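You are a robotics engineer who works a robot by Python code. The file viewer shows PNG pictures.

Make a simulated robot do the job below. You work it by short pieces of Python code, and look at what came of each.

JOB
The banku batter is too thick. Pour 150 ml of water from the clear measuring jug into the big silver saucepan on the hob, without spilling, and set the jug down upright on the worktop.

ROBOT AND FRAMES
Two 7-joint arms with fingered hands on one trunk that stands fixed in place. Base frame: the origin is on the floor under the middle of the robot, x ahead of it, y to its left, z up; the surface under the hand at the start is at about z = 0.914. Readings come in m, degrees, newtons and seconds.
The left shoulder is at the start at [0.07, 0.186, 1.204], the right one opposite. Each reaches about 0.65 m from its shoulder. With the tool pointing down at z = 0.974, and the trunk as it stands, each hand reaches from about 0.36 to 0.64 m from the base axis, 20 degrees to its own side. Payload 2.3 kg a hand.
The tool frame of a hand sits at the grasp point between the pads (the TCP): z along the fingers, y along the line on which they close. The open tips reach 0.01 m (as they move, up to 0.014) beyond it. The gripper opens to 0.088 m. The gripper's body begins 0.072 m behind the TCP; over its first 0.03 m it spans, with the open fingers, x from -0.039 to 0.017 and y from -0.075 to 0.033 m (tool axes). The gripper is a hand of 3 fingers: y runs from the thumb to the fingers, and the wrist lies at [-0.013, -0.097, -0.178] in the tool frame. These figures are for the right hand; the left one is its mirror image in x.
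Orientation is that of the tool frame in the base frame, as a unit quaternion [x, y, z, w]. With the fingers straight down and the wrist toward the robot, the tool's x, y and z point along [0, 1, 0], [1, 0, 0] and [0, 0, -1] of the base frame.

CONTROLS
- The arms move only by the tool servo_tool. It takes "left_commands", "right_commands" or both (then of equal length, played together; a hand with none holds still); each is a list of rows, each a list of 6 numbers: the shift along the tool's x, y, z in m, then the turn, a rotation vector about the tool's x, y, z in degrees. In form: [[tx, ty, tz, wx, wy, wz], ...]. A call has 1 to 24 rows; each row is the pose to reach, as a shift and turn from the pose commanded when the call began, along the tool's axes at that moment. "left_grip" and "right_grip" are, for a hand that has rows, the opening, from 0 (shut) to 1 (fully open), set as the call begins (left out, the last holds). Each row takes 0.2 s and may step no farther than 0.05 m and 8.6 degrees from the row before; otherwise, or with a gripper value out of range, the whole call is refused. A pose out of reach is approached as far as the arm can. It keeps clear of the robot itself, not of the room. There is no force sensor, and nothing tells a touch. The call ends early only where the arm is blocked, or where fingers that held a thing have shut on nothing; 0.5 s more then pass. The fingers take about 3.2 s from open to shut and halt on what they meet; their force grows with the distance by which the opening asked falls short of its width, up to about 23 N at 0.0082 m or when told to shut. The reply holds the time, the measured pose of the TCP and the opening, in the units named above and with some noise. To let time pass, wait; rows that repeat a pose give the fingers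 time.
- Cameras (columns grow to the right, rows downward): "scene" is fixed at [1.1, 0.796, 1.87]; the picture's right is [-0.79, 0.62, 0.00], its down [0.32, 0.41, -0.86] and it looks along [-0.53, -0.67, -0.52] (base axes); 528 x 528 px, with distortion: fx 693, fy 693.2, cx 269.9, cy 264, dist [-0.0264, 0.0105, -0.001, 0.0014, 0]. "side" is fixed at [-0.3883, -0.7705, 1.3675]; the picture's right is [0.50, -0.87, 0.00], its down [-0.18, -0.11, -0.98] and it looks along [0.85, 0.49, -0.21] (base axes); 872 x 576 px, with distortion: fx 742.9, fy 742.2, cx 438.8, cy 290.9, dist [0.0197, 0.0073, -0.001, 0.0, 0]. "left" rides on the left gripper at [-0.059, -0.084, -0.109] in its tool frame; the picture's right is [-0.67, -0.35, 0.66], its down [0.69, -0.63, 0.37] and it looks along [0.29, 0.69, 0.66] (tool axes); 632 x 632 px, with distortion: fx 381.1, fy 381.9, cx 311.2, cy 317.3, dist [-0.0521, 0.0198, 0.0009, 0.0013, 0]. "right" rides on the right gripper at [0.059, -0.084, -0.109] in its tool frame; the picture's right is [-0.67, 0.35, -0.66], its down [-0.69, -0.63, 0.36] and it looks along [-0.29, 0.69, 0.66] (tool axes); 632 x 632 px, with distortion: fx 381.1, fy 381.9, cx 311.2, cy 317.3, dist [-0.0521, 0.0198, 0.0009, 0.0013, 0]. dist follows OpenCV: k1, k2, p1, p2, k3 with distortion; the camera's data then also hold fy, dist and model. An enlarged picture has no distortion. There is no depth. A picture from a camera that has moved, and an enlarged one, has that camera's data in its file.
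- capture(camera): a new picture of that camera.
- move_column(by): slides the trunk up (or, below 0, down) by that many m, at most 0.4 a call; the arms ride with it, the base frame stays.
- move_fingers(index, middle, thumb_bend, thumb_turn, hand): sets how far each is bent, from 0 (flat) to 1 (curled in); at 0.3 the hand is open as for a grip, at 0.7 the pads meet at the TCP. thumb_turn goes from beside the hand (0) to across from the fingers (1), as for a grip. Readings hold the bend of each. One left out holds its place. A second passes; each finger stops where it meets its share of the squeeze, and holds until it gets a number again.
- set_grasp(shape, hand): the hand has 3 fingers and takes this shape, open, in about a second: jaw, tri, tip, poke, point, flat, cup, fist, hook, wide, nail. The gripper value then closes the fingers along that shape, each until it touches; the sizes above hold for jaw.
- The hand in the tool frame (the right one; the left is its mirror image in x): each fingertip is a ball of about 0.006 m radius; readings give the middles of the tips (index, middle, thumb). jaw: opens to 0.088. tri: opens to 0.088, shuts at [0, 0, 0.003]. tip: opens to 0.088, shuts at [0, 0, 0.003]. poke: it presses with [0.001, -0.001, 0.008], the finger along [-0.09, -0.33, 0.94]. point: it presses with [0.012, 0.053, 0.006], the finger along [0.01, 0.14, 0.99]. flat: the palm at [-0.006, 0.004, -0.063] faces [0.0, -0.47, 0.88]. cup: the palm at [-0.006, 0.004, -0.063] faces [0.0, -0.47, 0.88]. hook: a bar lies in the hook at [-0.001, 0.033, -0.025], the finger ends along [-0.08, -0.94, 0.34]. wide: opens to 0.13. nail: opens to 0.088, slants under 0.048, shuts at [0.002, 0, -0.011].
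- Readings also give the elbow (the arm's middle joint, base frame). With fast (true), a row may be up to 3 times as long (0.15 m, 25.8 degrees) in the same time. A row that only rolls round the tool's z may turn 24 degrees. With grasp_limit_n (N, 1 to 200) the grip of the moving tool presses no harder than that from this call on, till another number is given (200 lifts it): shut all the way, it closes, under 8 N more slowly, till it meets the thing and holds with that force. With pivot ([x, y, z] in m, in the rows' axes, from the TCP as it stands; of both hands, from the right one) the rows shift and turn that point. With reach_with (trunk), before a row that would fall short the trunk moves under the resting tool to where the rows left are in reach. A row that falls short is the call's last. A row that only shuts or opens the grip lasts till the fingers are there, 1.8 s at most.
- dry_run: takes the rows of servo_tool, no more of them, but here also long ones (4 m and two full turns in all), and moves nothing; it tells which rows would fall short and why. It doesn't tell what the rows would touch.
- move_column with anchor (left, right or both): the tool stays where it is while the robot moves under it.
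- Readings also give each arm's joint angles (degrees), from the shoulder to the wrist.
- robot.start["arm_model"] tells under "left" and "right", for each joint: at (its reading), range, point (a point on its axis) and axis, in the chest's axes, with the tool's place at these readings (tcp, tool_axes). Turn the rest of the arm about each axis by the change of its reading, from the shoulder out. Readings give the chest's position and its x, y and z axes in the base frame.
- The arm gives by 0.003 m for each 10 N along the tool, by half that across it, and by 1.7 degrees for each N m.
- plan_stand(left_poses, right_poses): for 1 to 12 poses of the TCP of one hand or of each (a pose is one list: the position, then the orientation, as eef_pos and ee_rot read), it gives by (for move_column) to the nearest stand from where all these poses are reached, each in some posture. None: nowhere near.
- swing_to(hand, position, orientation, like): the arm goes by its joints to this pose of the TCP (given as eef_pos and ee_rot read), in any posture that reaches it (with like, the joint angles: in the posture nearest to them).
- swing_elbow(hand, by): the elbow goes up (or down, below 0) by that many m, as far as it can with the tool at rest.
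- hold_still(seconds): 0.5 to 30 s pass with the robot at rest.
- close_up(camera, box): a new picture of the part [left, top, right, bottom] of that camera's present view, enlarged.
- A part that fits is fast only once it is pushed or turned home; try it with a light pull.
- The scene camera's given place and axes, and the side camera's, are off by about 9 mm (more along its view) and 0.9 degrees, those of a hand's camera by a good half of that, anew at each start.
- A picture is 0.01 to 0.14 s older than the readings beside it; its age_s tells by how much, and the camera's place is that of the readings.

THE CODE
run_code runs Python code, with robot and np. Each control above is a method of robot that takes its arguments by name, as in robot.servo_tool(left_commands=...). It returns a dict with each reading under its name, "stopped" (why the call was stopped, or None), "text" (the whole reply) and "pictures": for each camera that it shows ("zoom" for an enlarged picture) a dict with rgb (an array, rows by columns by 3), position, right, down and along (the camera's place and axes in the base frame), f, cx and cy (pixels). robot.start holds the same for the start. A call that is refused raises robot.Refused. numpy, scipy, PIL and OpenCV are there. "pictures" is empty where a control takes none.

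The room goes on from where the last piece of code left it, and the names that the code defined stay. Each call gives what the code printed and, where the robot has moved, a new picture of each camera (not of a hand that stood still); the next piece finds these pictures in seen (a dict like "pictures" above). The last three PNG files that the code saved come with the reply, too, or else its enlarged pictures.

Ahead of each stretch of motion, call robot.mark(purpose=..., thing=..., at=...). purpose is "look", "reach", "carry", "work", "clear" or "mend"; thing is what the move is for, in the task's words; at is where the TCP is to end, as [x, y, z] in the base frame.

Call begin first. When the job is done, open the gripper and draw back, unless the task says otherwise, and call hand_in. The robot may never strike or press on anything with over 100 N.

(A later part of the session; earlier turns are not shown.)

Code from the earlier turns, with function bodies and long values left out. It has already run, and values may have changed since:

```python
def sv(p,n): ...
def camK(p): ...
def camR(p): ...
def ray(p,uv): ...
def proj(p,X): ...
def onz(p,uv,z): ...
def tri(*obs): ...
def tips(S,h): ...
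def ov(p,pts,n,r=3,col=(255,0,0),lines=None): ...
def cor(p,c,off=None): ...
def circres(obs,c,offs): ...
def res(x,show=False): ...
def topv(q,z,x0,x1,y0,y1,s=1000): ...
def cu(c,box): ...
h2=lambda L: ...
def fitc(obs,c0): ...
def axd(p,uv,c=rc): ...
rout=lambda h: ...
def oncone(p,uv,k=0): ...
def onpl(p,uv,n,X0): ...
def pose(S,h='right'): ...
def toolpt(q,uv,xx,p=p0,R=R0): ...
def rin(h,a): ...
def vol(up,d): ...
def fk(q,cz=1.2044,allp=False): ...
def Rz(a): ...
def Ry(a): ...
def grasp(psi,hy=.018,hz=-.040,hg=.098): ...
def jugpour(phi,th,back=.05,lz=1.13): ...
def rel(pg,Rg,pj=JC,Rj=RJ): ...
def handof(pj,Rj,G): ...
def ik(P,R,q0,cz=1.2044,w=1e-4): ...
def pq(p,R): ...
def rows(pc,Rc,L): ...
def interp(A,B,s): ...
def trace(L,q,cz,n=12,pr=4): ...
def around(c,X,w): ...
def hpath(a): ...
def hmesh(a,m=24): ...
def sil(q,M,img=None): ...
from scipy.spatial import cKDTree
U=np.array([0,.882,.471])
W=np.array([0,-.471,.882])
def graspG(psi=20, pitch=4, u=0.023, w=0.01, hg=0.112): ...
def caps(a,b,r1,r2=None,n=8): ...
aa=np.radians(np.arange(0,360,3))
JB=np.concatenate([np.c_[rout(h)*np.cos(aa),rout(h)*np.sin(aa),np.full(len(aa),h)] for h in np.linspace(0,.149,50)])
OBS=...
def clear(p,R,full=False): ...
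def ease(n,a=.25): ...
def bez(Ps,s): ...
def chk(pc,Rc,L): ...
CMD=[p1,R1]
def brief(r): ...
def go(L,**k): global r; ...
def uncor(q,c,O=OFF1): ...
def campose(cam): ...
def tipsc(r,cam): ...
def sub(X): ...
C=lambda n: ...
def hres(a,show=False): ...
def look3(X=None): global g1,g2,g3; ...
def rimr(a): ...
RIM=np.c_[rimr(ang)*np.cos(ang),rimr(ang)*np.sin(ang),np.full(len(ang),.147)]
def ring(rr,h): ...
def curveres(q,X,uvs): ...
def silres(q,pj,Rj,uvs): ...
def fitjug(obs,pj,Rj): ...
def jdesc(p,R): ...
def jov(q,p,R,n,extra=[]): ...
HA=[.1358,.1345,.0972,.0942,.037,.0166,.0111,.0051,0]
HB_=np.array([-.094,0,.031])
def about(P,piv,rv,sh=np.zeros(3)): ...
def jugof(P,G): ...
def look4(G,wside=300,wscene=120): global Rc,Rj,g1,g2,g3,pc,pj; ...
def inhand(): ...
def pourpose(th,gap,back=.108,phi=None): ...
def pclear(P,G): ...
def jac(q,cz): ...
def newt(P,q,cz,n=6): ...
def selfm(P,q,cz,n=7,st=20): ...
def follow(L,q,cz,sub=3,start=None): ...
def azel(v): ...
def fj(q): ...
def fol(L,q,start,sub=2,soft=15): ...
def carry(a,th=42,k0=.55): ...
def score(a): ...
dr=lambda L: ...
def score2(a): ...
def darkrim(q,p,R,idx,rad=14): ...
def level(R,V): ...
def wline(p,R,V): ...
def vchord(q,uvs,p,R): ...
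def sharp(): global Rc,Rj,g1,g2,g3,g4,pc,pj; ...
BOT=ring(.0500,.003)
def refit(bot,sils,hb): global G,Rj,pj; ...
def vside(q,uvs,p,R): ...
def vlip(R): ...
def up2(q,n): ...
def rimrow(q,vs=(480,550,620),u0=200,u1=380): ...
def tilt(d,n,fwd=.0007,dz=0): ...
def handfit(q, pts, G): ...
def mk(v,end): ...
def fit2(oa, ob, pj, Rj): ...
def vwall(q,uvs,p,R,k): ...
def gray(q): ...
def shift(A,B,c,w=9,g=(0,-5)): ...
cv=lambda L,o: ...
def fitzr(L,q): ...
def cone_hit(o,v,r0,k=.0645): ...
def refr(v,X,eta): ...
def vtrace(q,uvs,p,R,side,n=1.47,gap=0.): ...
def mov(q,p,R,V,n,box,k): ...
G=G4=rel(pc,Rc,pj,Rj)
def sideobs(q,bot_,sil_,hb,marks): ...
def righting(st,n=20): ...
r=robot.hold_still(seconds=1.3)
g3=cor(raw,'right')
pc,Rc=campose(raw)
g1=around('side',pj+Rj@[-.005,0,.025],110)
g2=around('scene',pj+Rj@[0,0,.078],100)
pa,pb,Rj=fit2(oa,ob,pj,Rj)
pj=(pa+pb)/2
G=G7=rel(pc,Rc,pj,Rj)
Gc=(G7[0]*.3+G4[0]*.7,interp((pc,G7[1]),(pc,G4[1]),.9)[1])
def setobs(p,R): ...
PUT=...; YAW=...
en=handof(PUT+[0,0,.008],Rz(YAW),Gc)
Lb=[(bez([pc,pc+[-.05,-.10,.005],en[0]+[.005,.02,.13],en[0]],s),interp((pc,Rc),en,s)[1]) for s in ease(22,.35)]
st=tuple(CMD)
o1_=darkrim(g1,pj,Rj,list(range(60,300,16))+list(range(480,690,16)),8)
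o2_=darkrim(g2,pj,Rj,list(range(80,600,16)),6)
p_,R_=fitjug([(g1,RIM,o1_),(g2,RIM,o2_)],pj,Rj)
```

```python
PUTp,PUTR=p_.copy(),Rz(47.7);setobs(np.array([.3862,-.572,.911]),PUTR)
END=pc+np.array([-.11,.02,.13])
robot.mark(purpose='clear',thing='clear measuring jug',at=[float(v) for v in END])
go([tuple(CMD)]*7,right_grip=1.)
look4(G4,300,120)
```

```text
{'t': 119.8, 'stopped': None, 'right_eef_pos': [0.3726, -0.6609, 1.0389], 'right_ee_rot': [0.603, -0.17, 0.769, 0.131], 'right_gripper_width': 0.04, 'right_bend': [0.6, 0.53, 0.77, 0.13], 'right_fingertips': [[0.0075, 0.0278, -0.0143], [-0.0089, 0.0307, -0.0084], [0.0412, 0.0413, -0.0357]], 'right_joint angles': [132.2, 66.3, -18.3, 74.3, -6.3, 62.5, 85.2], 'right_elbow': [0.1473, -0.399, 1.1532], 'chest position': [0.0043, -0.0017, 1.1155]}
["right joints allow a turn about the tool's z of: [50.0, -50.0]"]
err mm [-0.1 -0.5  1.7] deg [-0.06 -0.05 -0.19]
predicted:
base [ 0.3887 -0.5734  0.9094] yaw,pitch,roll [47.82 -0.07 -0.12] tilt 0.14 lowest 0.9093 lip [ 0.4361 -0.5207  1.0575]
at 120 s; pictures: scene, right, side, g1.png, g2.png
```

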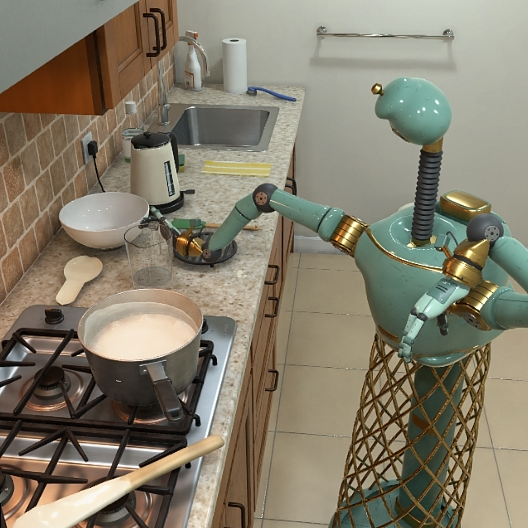

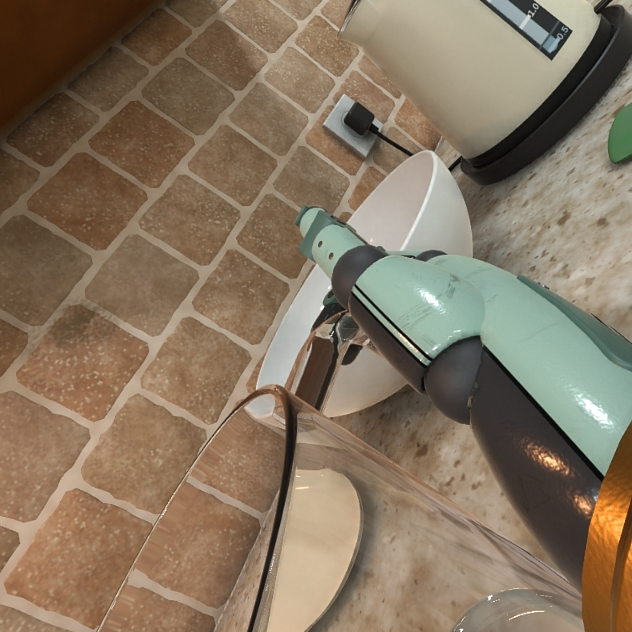

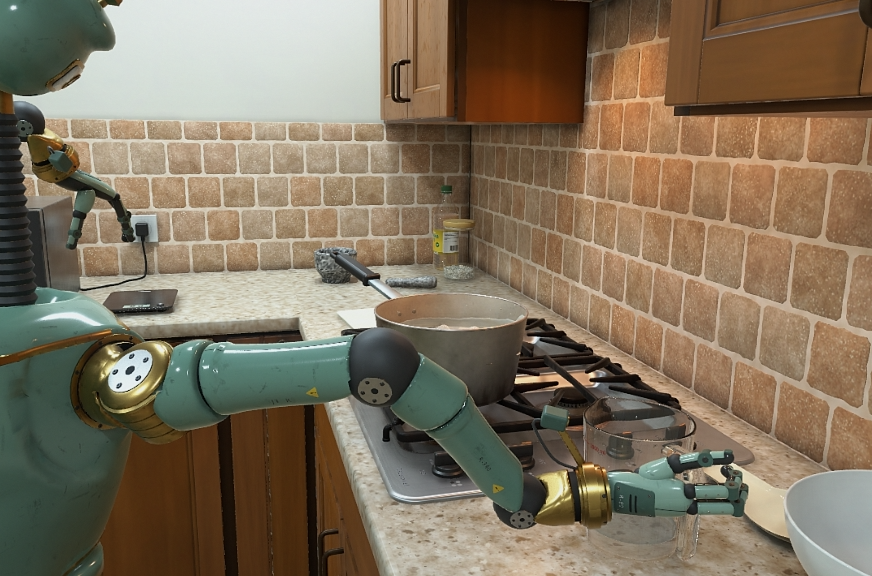

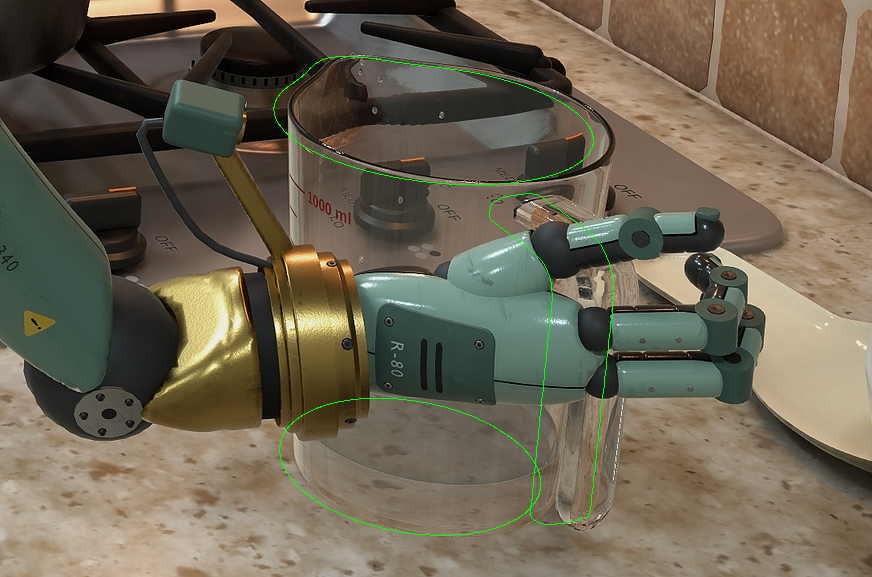

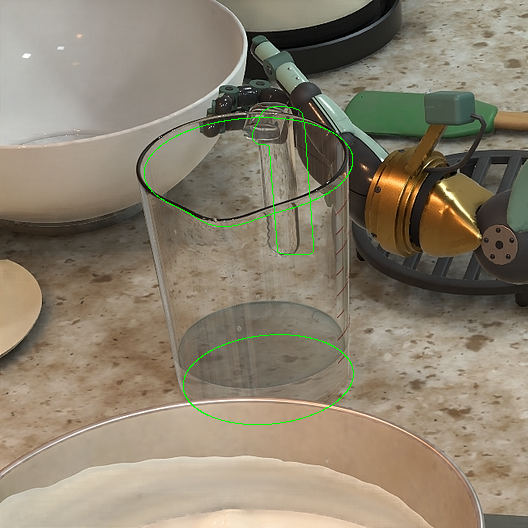

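```python
obs=[(g1,RIM,[(291,105),(320,143),(380,168),(450,181),(520,183),(580,170),(612,145),(590,111),(540,86),(480,71)]),
(g2,RIM,[(140,170),(155,142),(190,124),(300,120),(335,137),(346,160),(325,186),(280,205),(212,219),(180,208),(150,191)]),(g1,HB_,(581,525)),(g2,HB_,(284,251))]
p_,R_=fitjug(obs,pj+[.003,-.005,0],Rz(50));jdesc(p_,R_);setobs(p_,R_)
CMD[:]=pc,Rc
wh=Rc@W;wh[2]=0;wh/=np.linalg.norm(wh)
END=pc+np.array([-.12,.06,.14])
L=[(bez([pc,pc-.05*wh+.004*(Rc@U)+[0,0,.008],pc-.10*wh+[0,.01,.06],END],s),Rc) for s in ease(14,.4)]
cl=[clear(*P) for P in [(pc,Rc)]+L]
for c in cl[:11]: print(c)
ok=all(c['handle'][1]>=min(cl[0]['handle'][1],3)-.2 and c['bowl'][1]>15 and c['trivet'][1]>15 and c['body'][1]>3 for c in cl) and 'every row' in robot.dry_run(right_commands=rows(*CMD,L))['text']
print(ok)
if ok:
    robot.mark(purpose='clear',thing='clear measuring jug',at=[float(v) for v in END])
    go(L)
    g1=around('side',p_+[0,0,.03],145);g2=around('scene',p_+[0,0,.07],88);sv(g1,'g1.png');up2(g2,'g2.png')
```

```text
res [ 0.7  0.5  0.1  0.  -0.2  0.2 -1.1  0.  -0.   0.   1.6  0.5  0.3  1.1
  1.1 -0.6 -0.4 -0.1  1.3 -0.5  0.2  0.6  0.6  0.3  1.9]
base [ 0.3893 -0.5786  0.9105] yaw,pitch,roll [49.94  0.04  0.18] tilt 0.18 lowest 0.9103 lip [ 0.4354 -0.5245  1.0584]
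{'handle': ('palm', -1.1), 'body': ('wrist', 6.4), 'bowl': ('middle', 31.1), 'trivet': ('wrist', 35.5)}
{'handle': ('palm', 0.4), 'body': ('wrist', 7.9), 'bowl': ('middle', 31.2), 'trivet': ('wrist', 35.2)}
{'handle': ('palm', 5.1), 'body': ('wrist', 12.4), 'bowl': ('middle', 31.9), 'trivet': ('wrist', 34.8)}
{'handle': ('palm', 12.8), 'body': ('wrist', 20.0), 'bowl': ('middle', 33.6), 'trivet': ('wrist', 35.3)}
{'handle': ('index', 20.2), 'body': ('wrist', 30.4), 'bowl': ('middle', 37.5), 'trivet': ('wrist', 38.3)}
{'handle': ('middle', 25.1), 'body': ('wrist', 43.8), 'bowl': ('middle', 45.3), 'trivet': ('wrist', 45.3)}
{'handle': ('middle', 35.2), 'body': ('wrist', 59.5), 'bowl': ('middle', 59.3), 'trivet': ('wrist', 57.3)}
{'handle': ('middle', 48.6), 'body': ('wrist', 74.8), 'bowl': ('middle', 77.9), 'trivet': ('wrist', 72.8)}
{'handle': ('middle', 65.6), 'body': ('wrist', 90.0), 'bowl': ('middle', 100.4), 'trivet': ('wrist', 91.5)}
{'handle': ('middle', 85.6), 'body': ('middle', 102.2), 'bowl': ('middle', 125.9), 'trivet': ('wrist', 112.8)}
{'handle': ('middle', 104.2), 'body': ('middle', 114.0), 'bowl': ('middle', 149.2), 'trivet': ('wrist', 132.3)}
True
{'t': 123.7, 'stopped': None, 'right_eef_pos': [0.2516, -0.6005, 1.1792], 'right_ee_rot': [0.603, -0.17, 0.769, 0.131], 'right_gripper_width': 0.04, 'right_bend': [0.6, 0.53, 0.77, 0.13], 'right_fingertips': [[0.0075, 0.0278, -0.0143], [-0.0089, 0.0307, -0.0084], [0.0412, 0.0413, -0.0357]], 'right_joint angles': [150.9, 22.3, -78.2, 119.9, -12.2, 70.4, 132.8], 'right_elbow': [0.1733, -0.2919, 1.2885], 'chest position': [0.0025, -0.0005, 1.1141]}
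["right joints allow a turn about the tool's z of: [30.0, -360.0]"]
err mm [-1.3  1.2  1. ] deg [-0.17  0.04 -0.08]
at 124 s; pictures: scene, right, side, g1.png, g2.png
```

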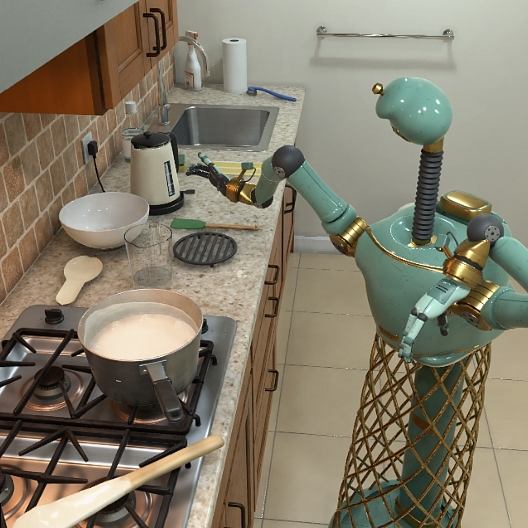

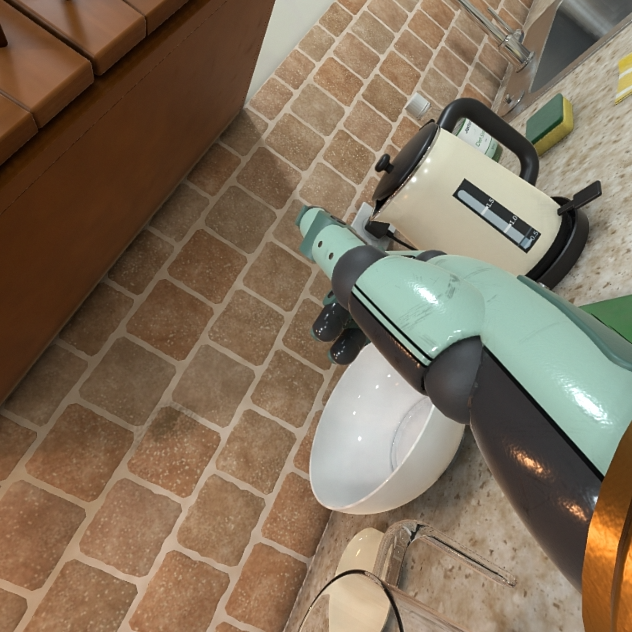

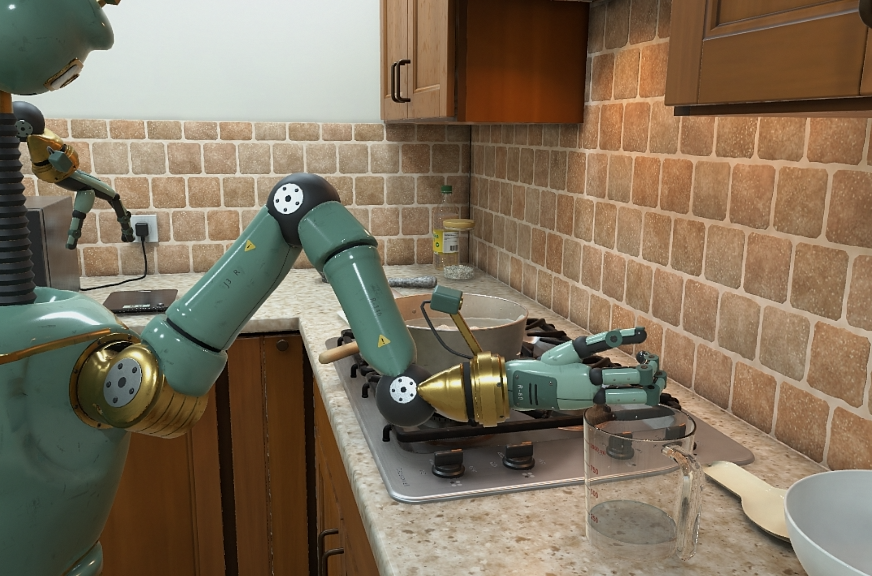

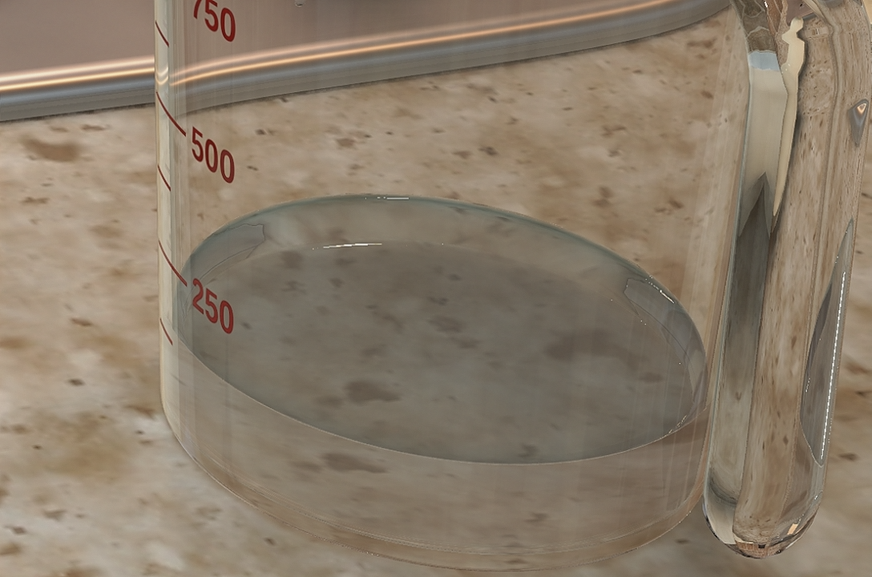

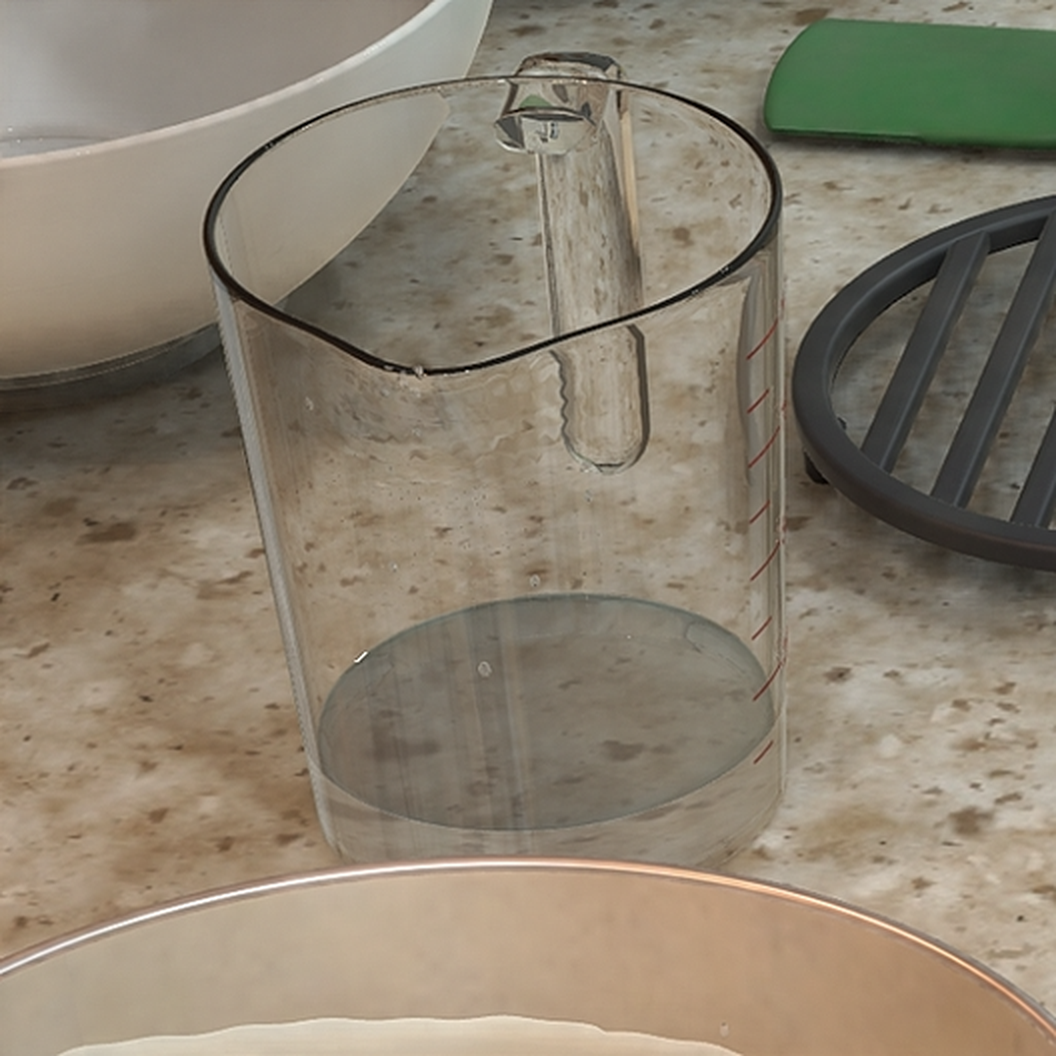

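```python
gt=around('side',p_+[0,0,.13],145)
oa=[(g1,BOT,[(175,435),(205,470),(255,505),(325,539),(410,563),(500,573),(580,563),(650,541)]),(g1,'s',[(155,50),(158,240),(161,390)]),(g1,HB_,(761,552)),(gt,RIM,darkrim(gt,p_,R_,list(range(30,260,16))+list(range(520,710,16)),10))]+[(g1,mk(125*(i+1),1),uv) for i,uv in enumerate([(172,345),(186,286),(171,190),(186,135),(169,46)])]
ob=[(g2,RIM,darkrim(g2,p_,R_,list(range(60,660,16)),7))]+[(g2,mk(125*(i+1),0),uv) for i,uv in enumerate(h2([(755,764),(754,701),(753,639),(752,580),(750,523),(749,468),(748,413),(747,359)]))]
pa,pb,Rj=fit2(oa,ob,p_,R_);jdesc((pa+pb)/2,Rj)
sets2=dict(side=(g1,[(300,419),(380,446),(460,460),(540,463),(600,456)],[(290,202),(370,194),(450,200),(530,217),(610,250)],pa,Rj),
scene=(g2,h2([(720,779),(660,807),(580,826),(500,830),(430,823)]),h2([(430,622),(500,601),(570,594),(650,600),(710,620)]),pb,Rj))
for k,(q,nr,fr,p,R) in sets2.items():
    a_,b_=vtrace(q,nr,p,R,0,gap=.0003),vtrace(q,fr,p,R,1,gap=.0003);print(k,np.round(a_),np.round(b_),round((a_.mean()+b_.mean())/2,1))
sv(cu('side',[370,400,720,576]),'o1.png');up2(cu('scene',[0,190,280,470]),'o2.png')
```

```text
res [ 0.2  0.3  0.5  0.1 -0.2 -0.5  0.2  0.  -0.1 -0.1 -0.2  0.1  0.   0.
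  0.3  0.3  0.  -0.1  0.  -0.7 -0.   0.3  0.3  0.4  0.5  0.4  0.4  0.3
  0.1  0.1 -1.2  0.2 -1.2 -0.  -1.1 -0.  -1.   0.  -1.  -0.2 -0.3 -0.2
 -0.2  0.   0.2  0.3  0.4  0.3  0.1 -0.1 -0.3 -0.5 -0.3  0.2  0.1  0.1
  0.3  1.   1.3  0.9  0.6  0.6  0.6  0.7  0.4  0.1  0.1 -0.2 -0.5  0.2
  0.4  0.5  0.2  0.3  0.1 -0.  -0.3 -0.3 -0.9 -0.3 -0.9 -0.3 -0.7 -0.3
 -0.6 -0.1 -0.5 -0.1 -0.6 -0.1 -0.4 -0.1 -0.3 -0.8 -0.8 -0.1]
base [ 0.3882 -0.5775  0.9127] yaw,pitch,roll [49.62  0.09  0.16] tilt 0.18 lowest 0.9125 lip [ 0.4347 -0.5235  1.0606]
side [137. 135. 133. 132. 131.] [131. 131. 130. 132. 131.] 132.3
scene [129. 131. 134. 136. 136.] [126. 130. 132. 135. 137.] 132.6
at 124 s; pictures: o1.png, o2.png
```

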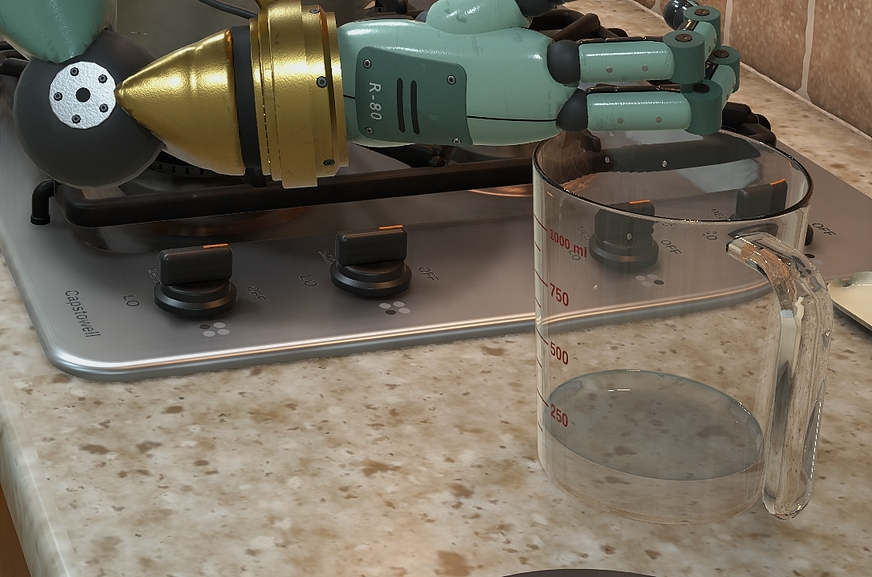

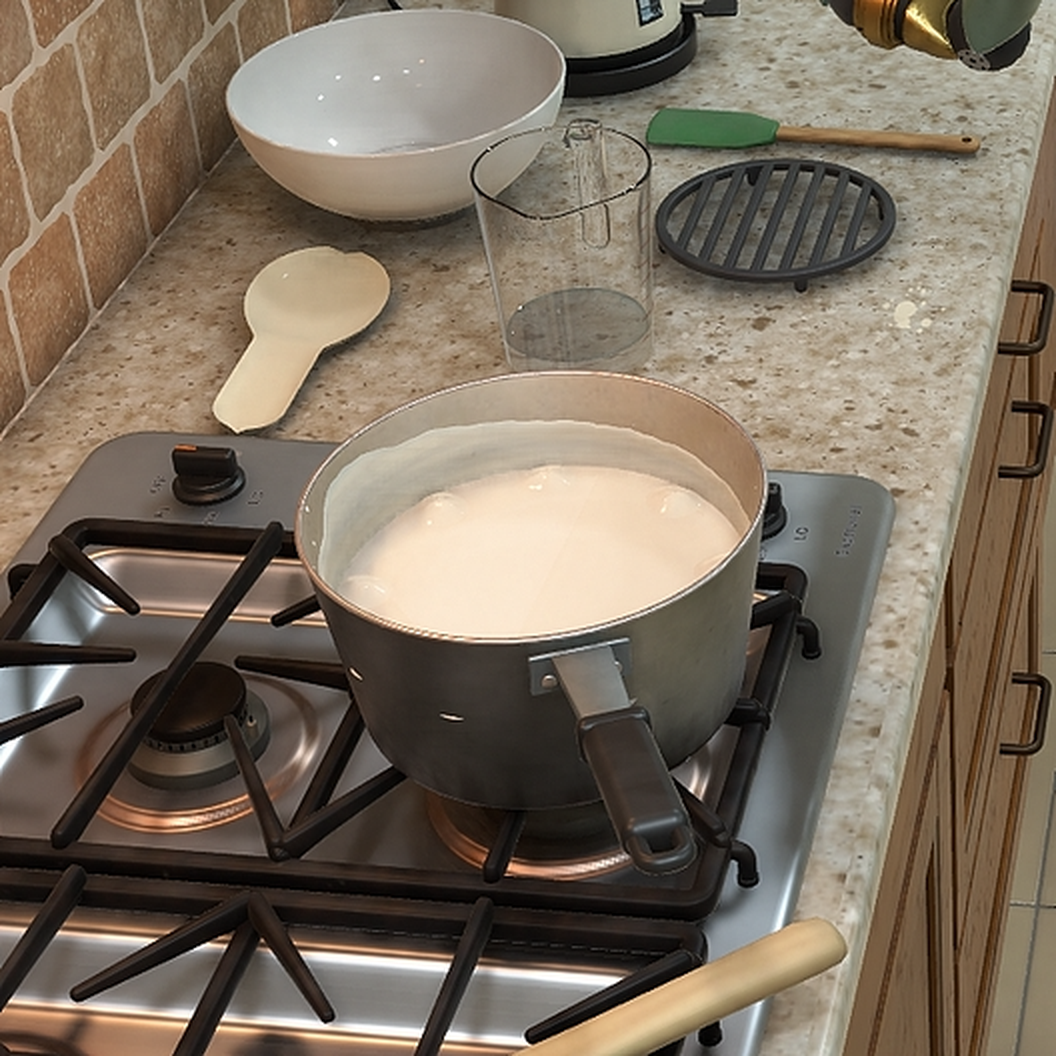

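Request:
hand_in()

```text
Handed in.
```

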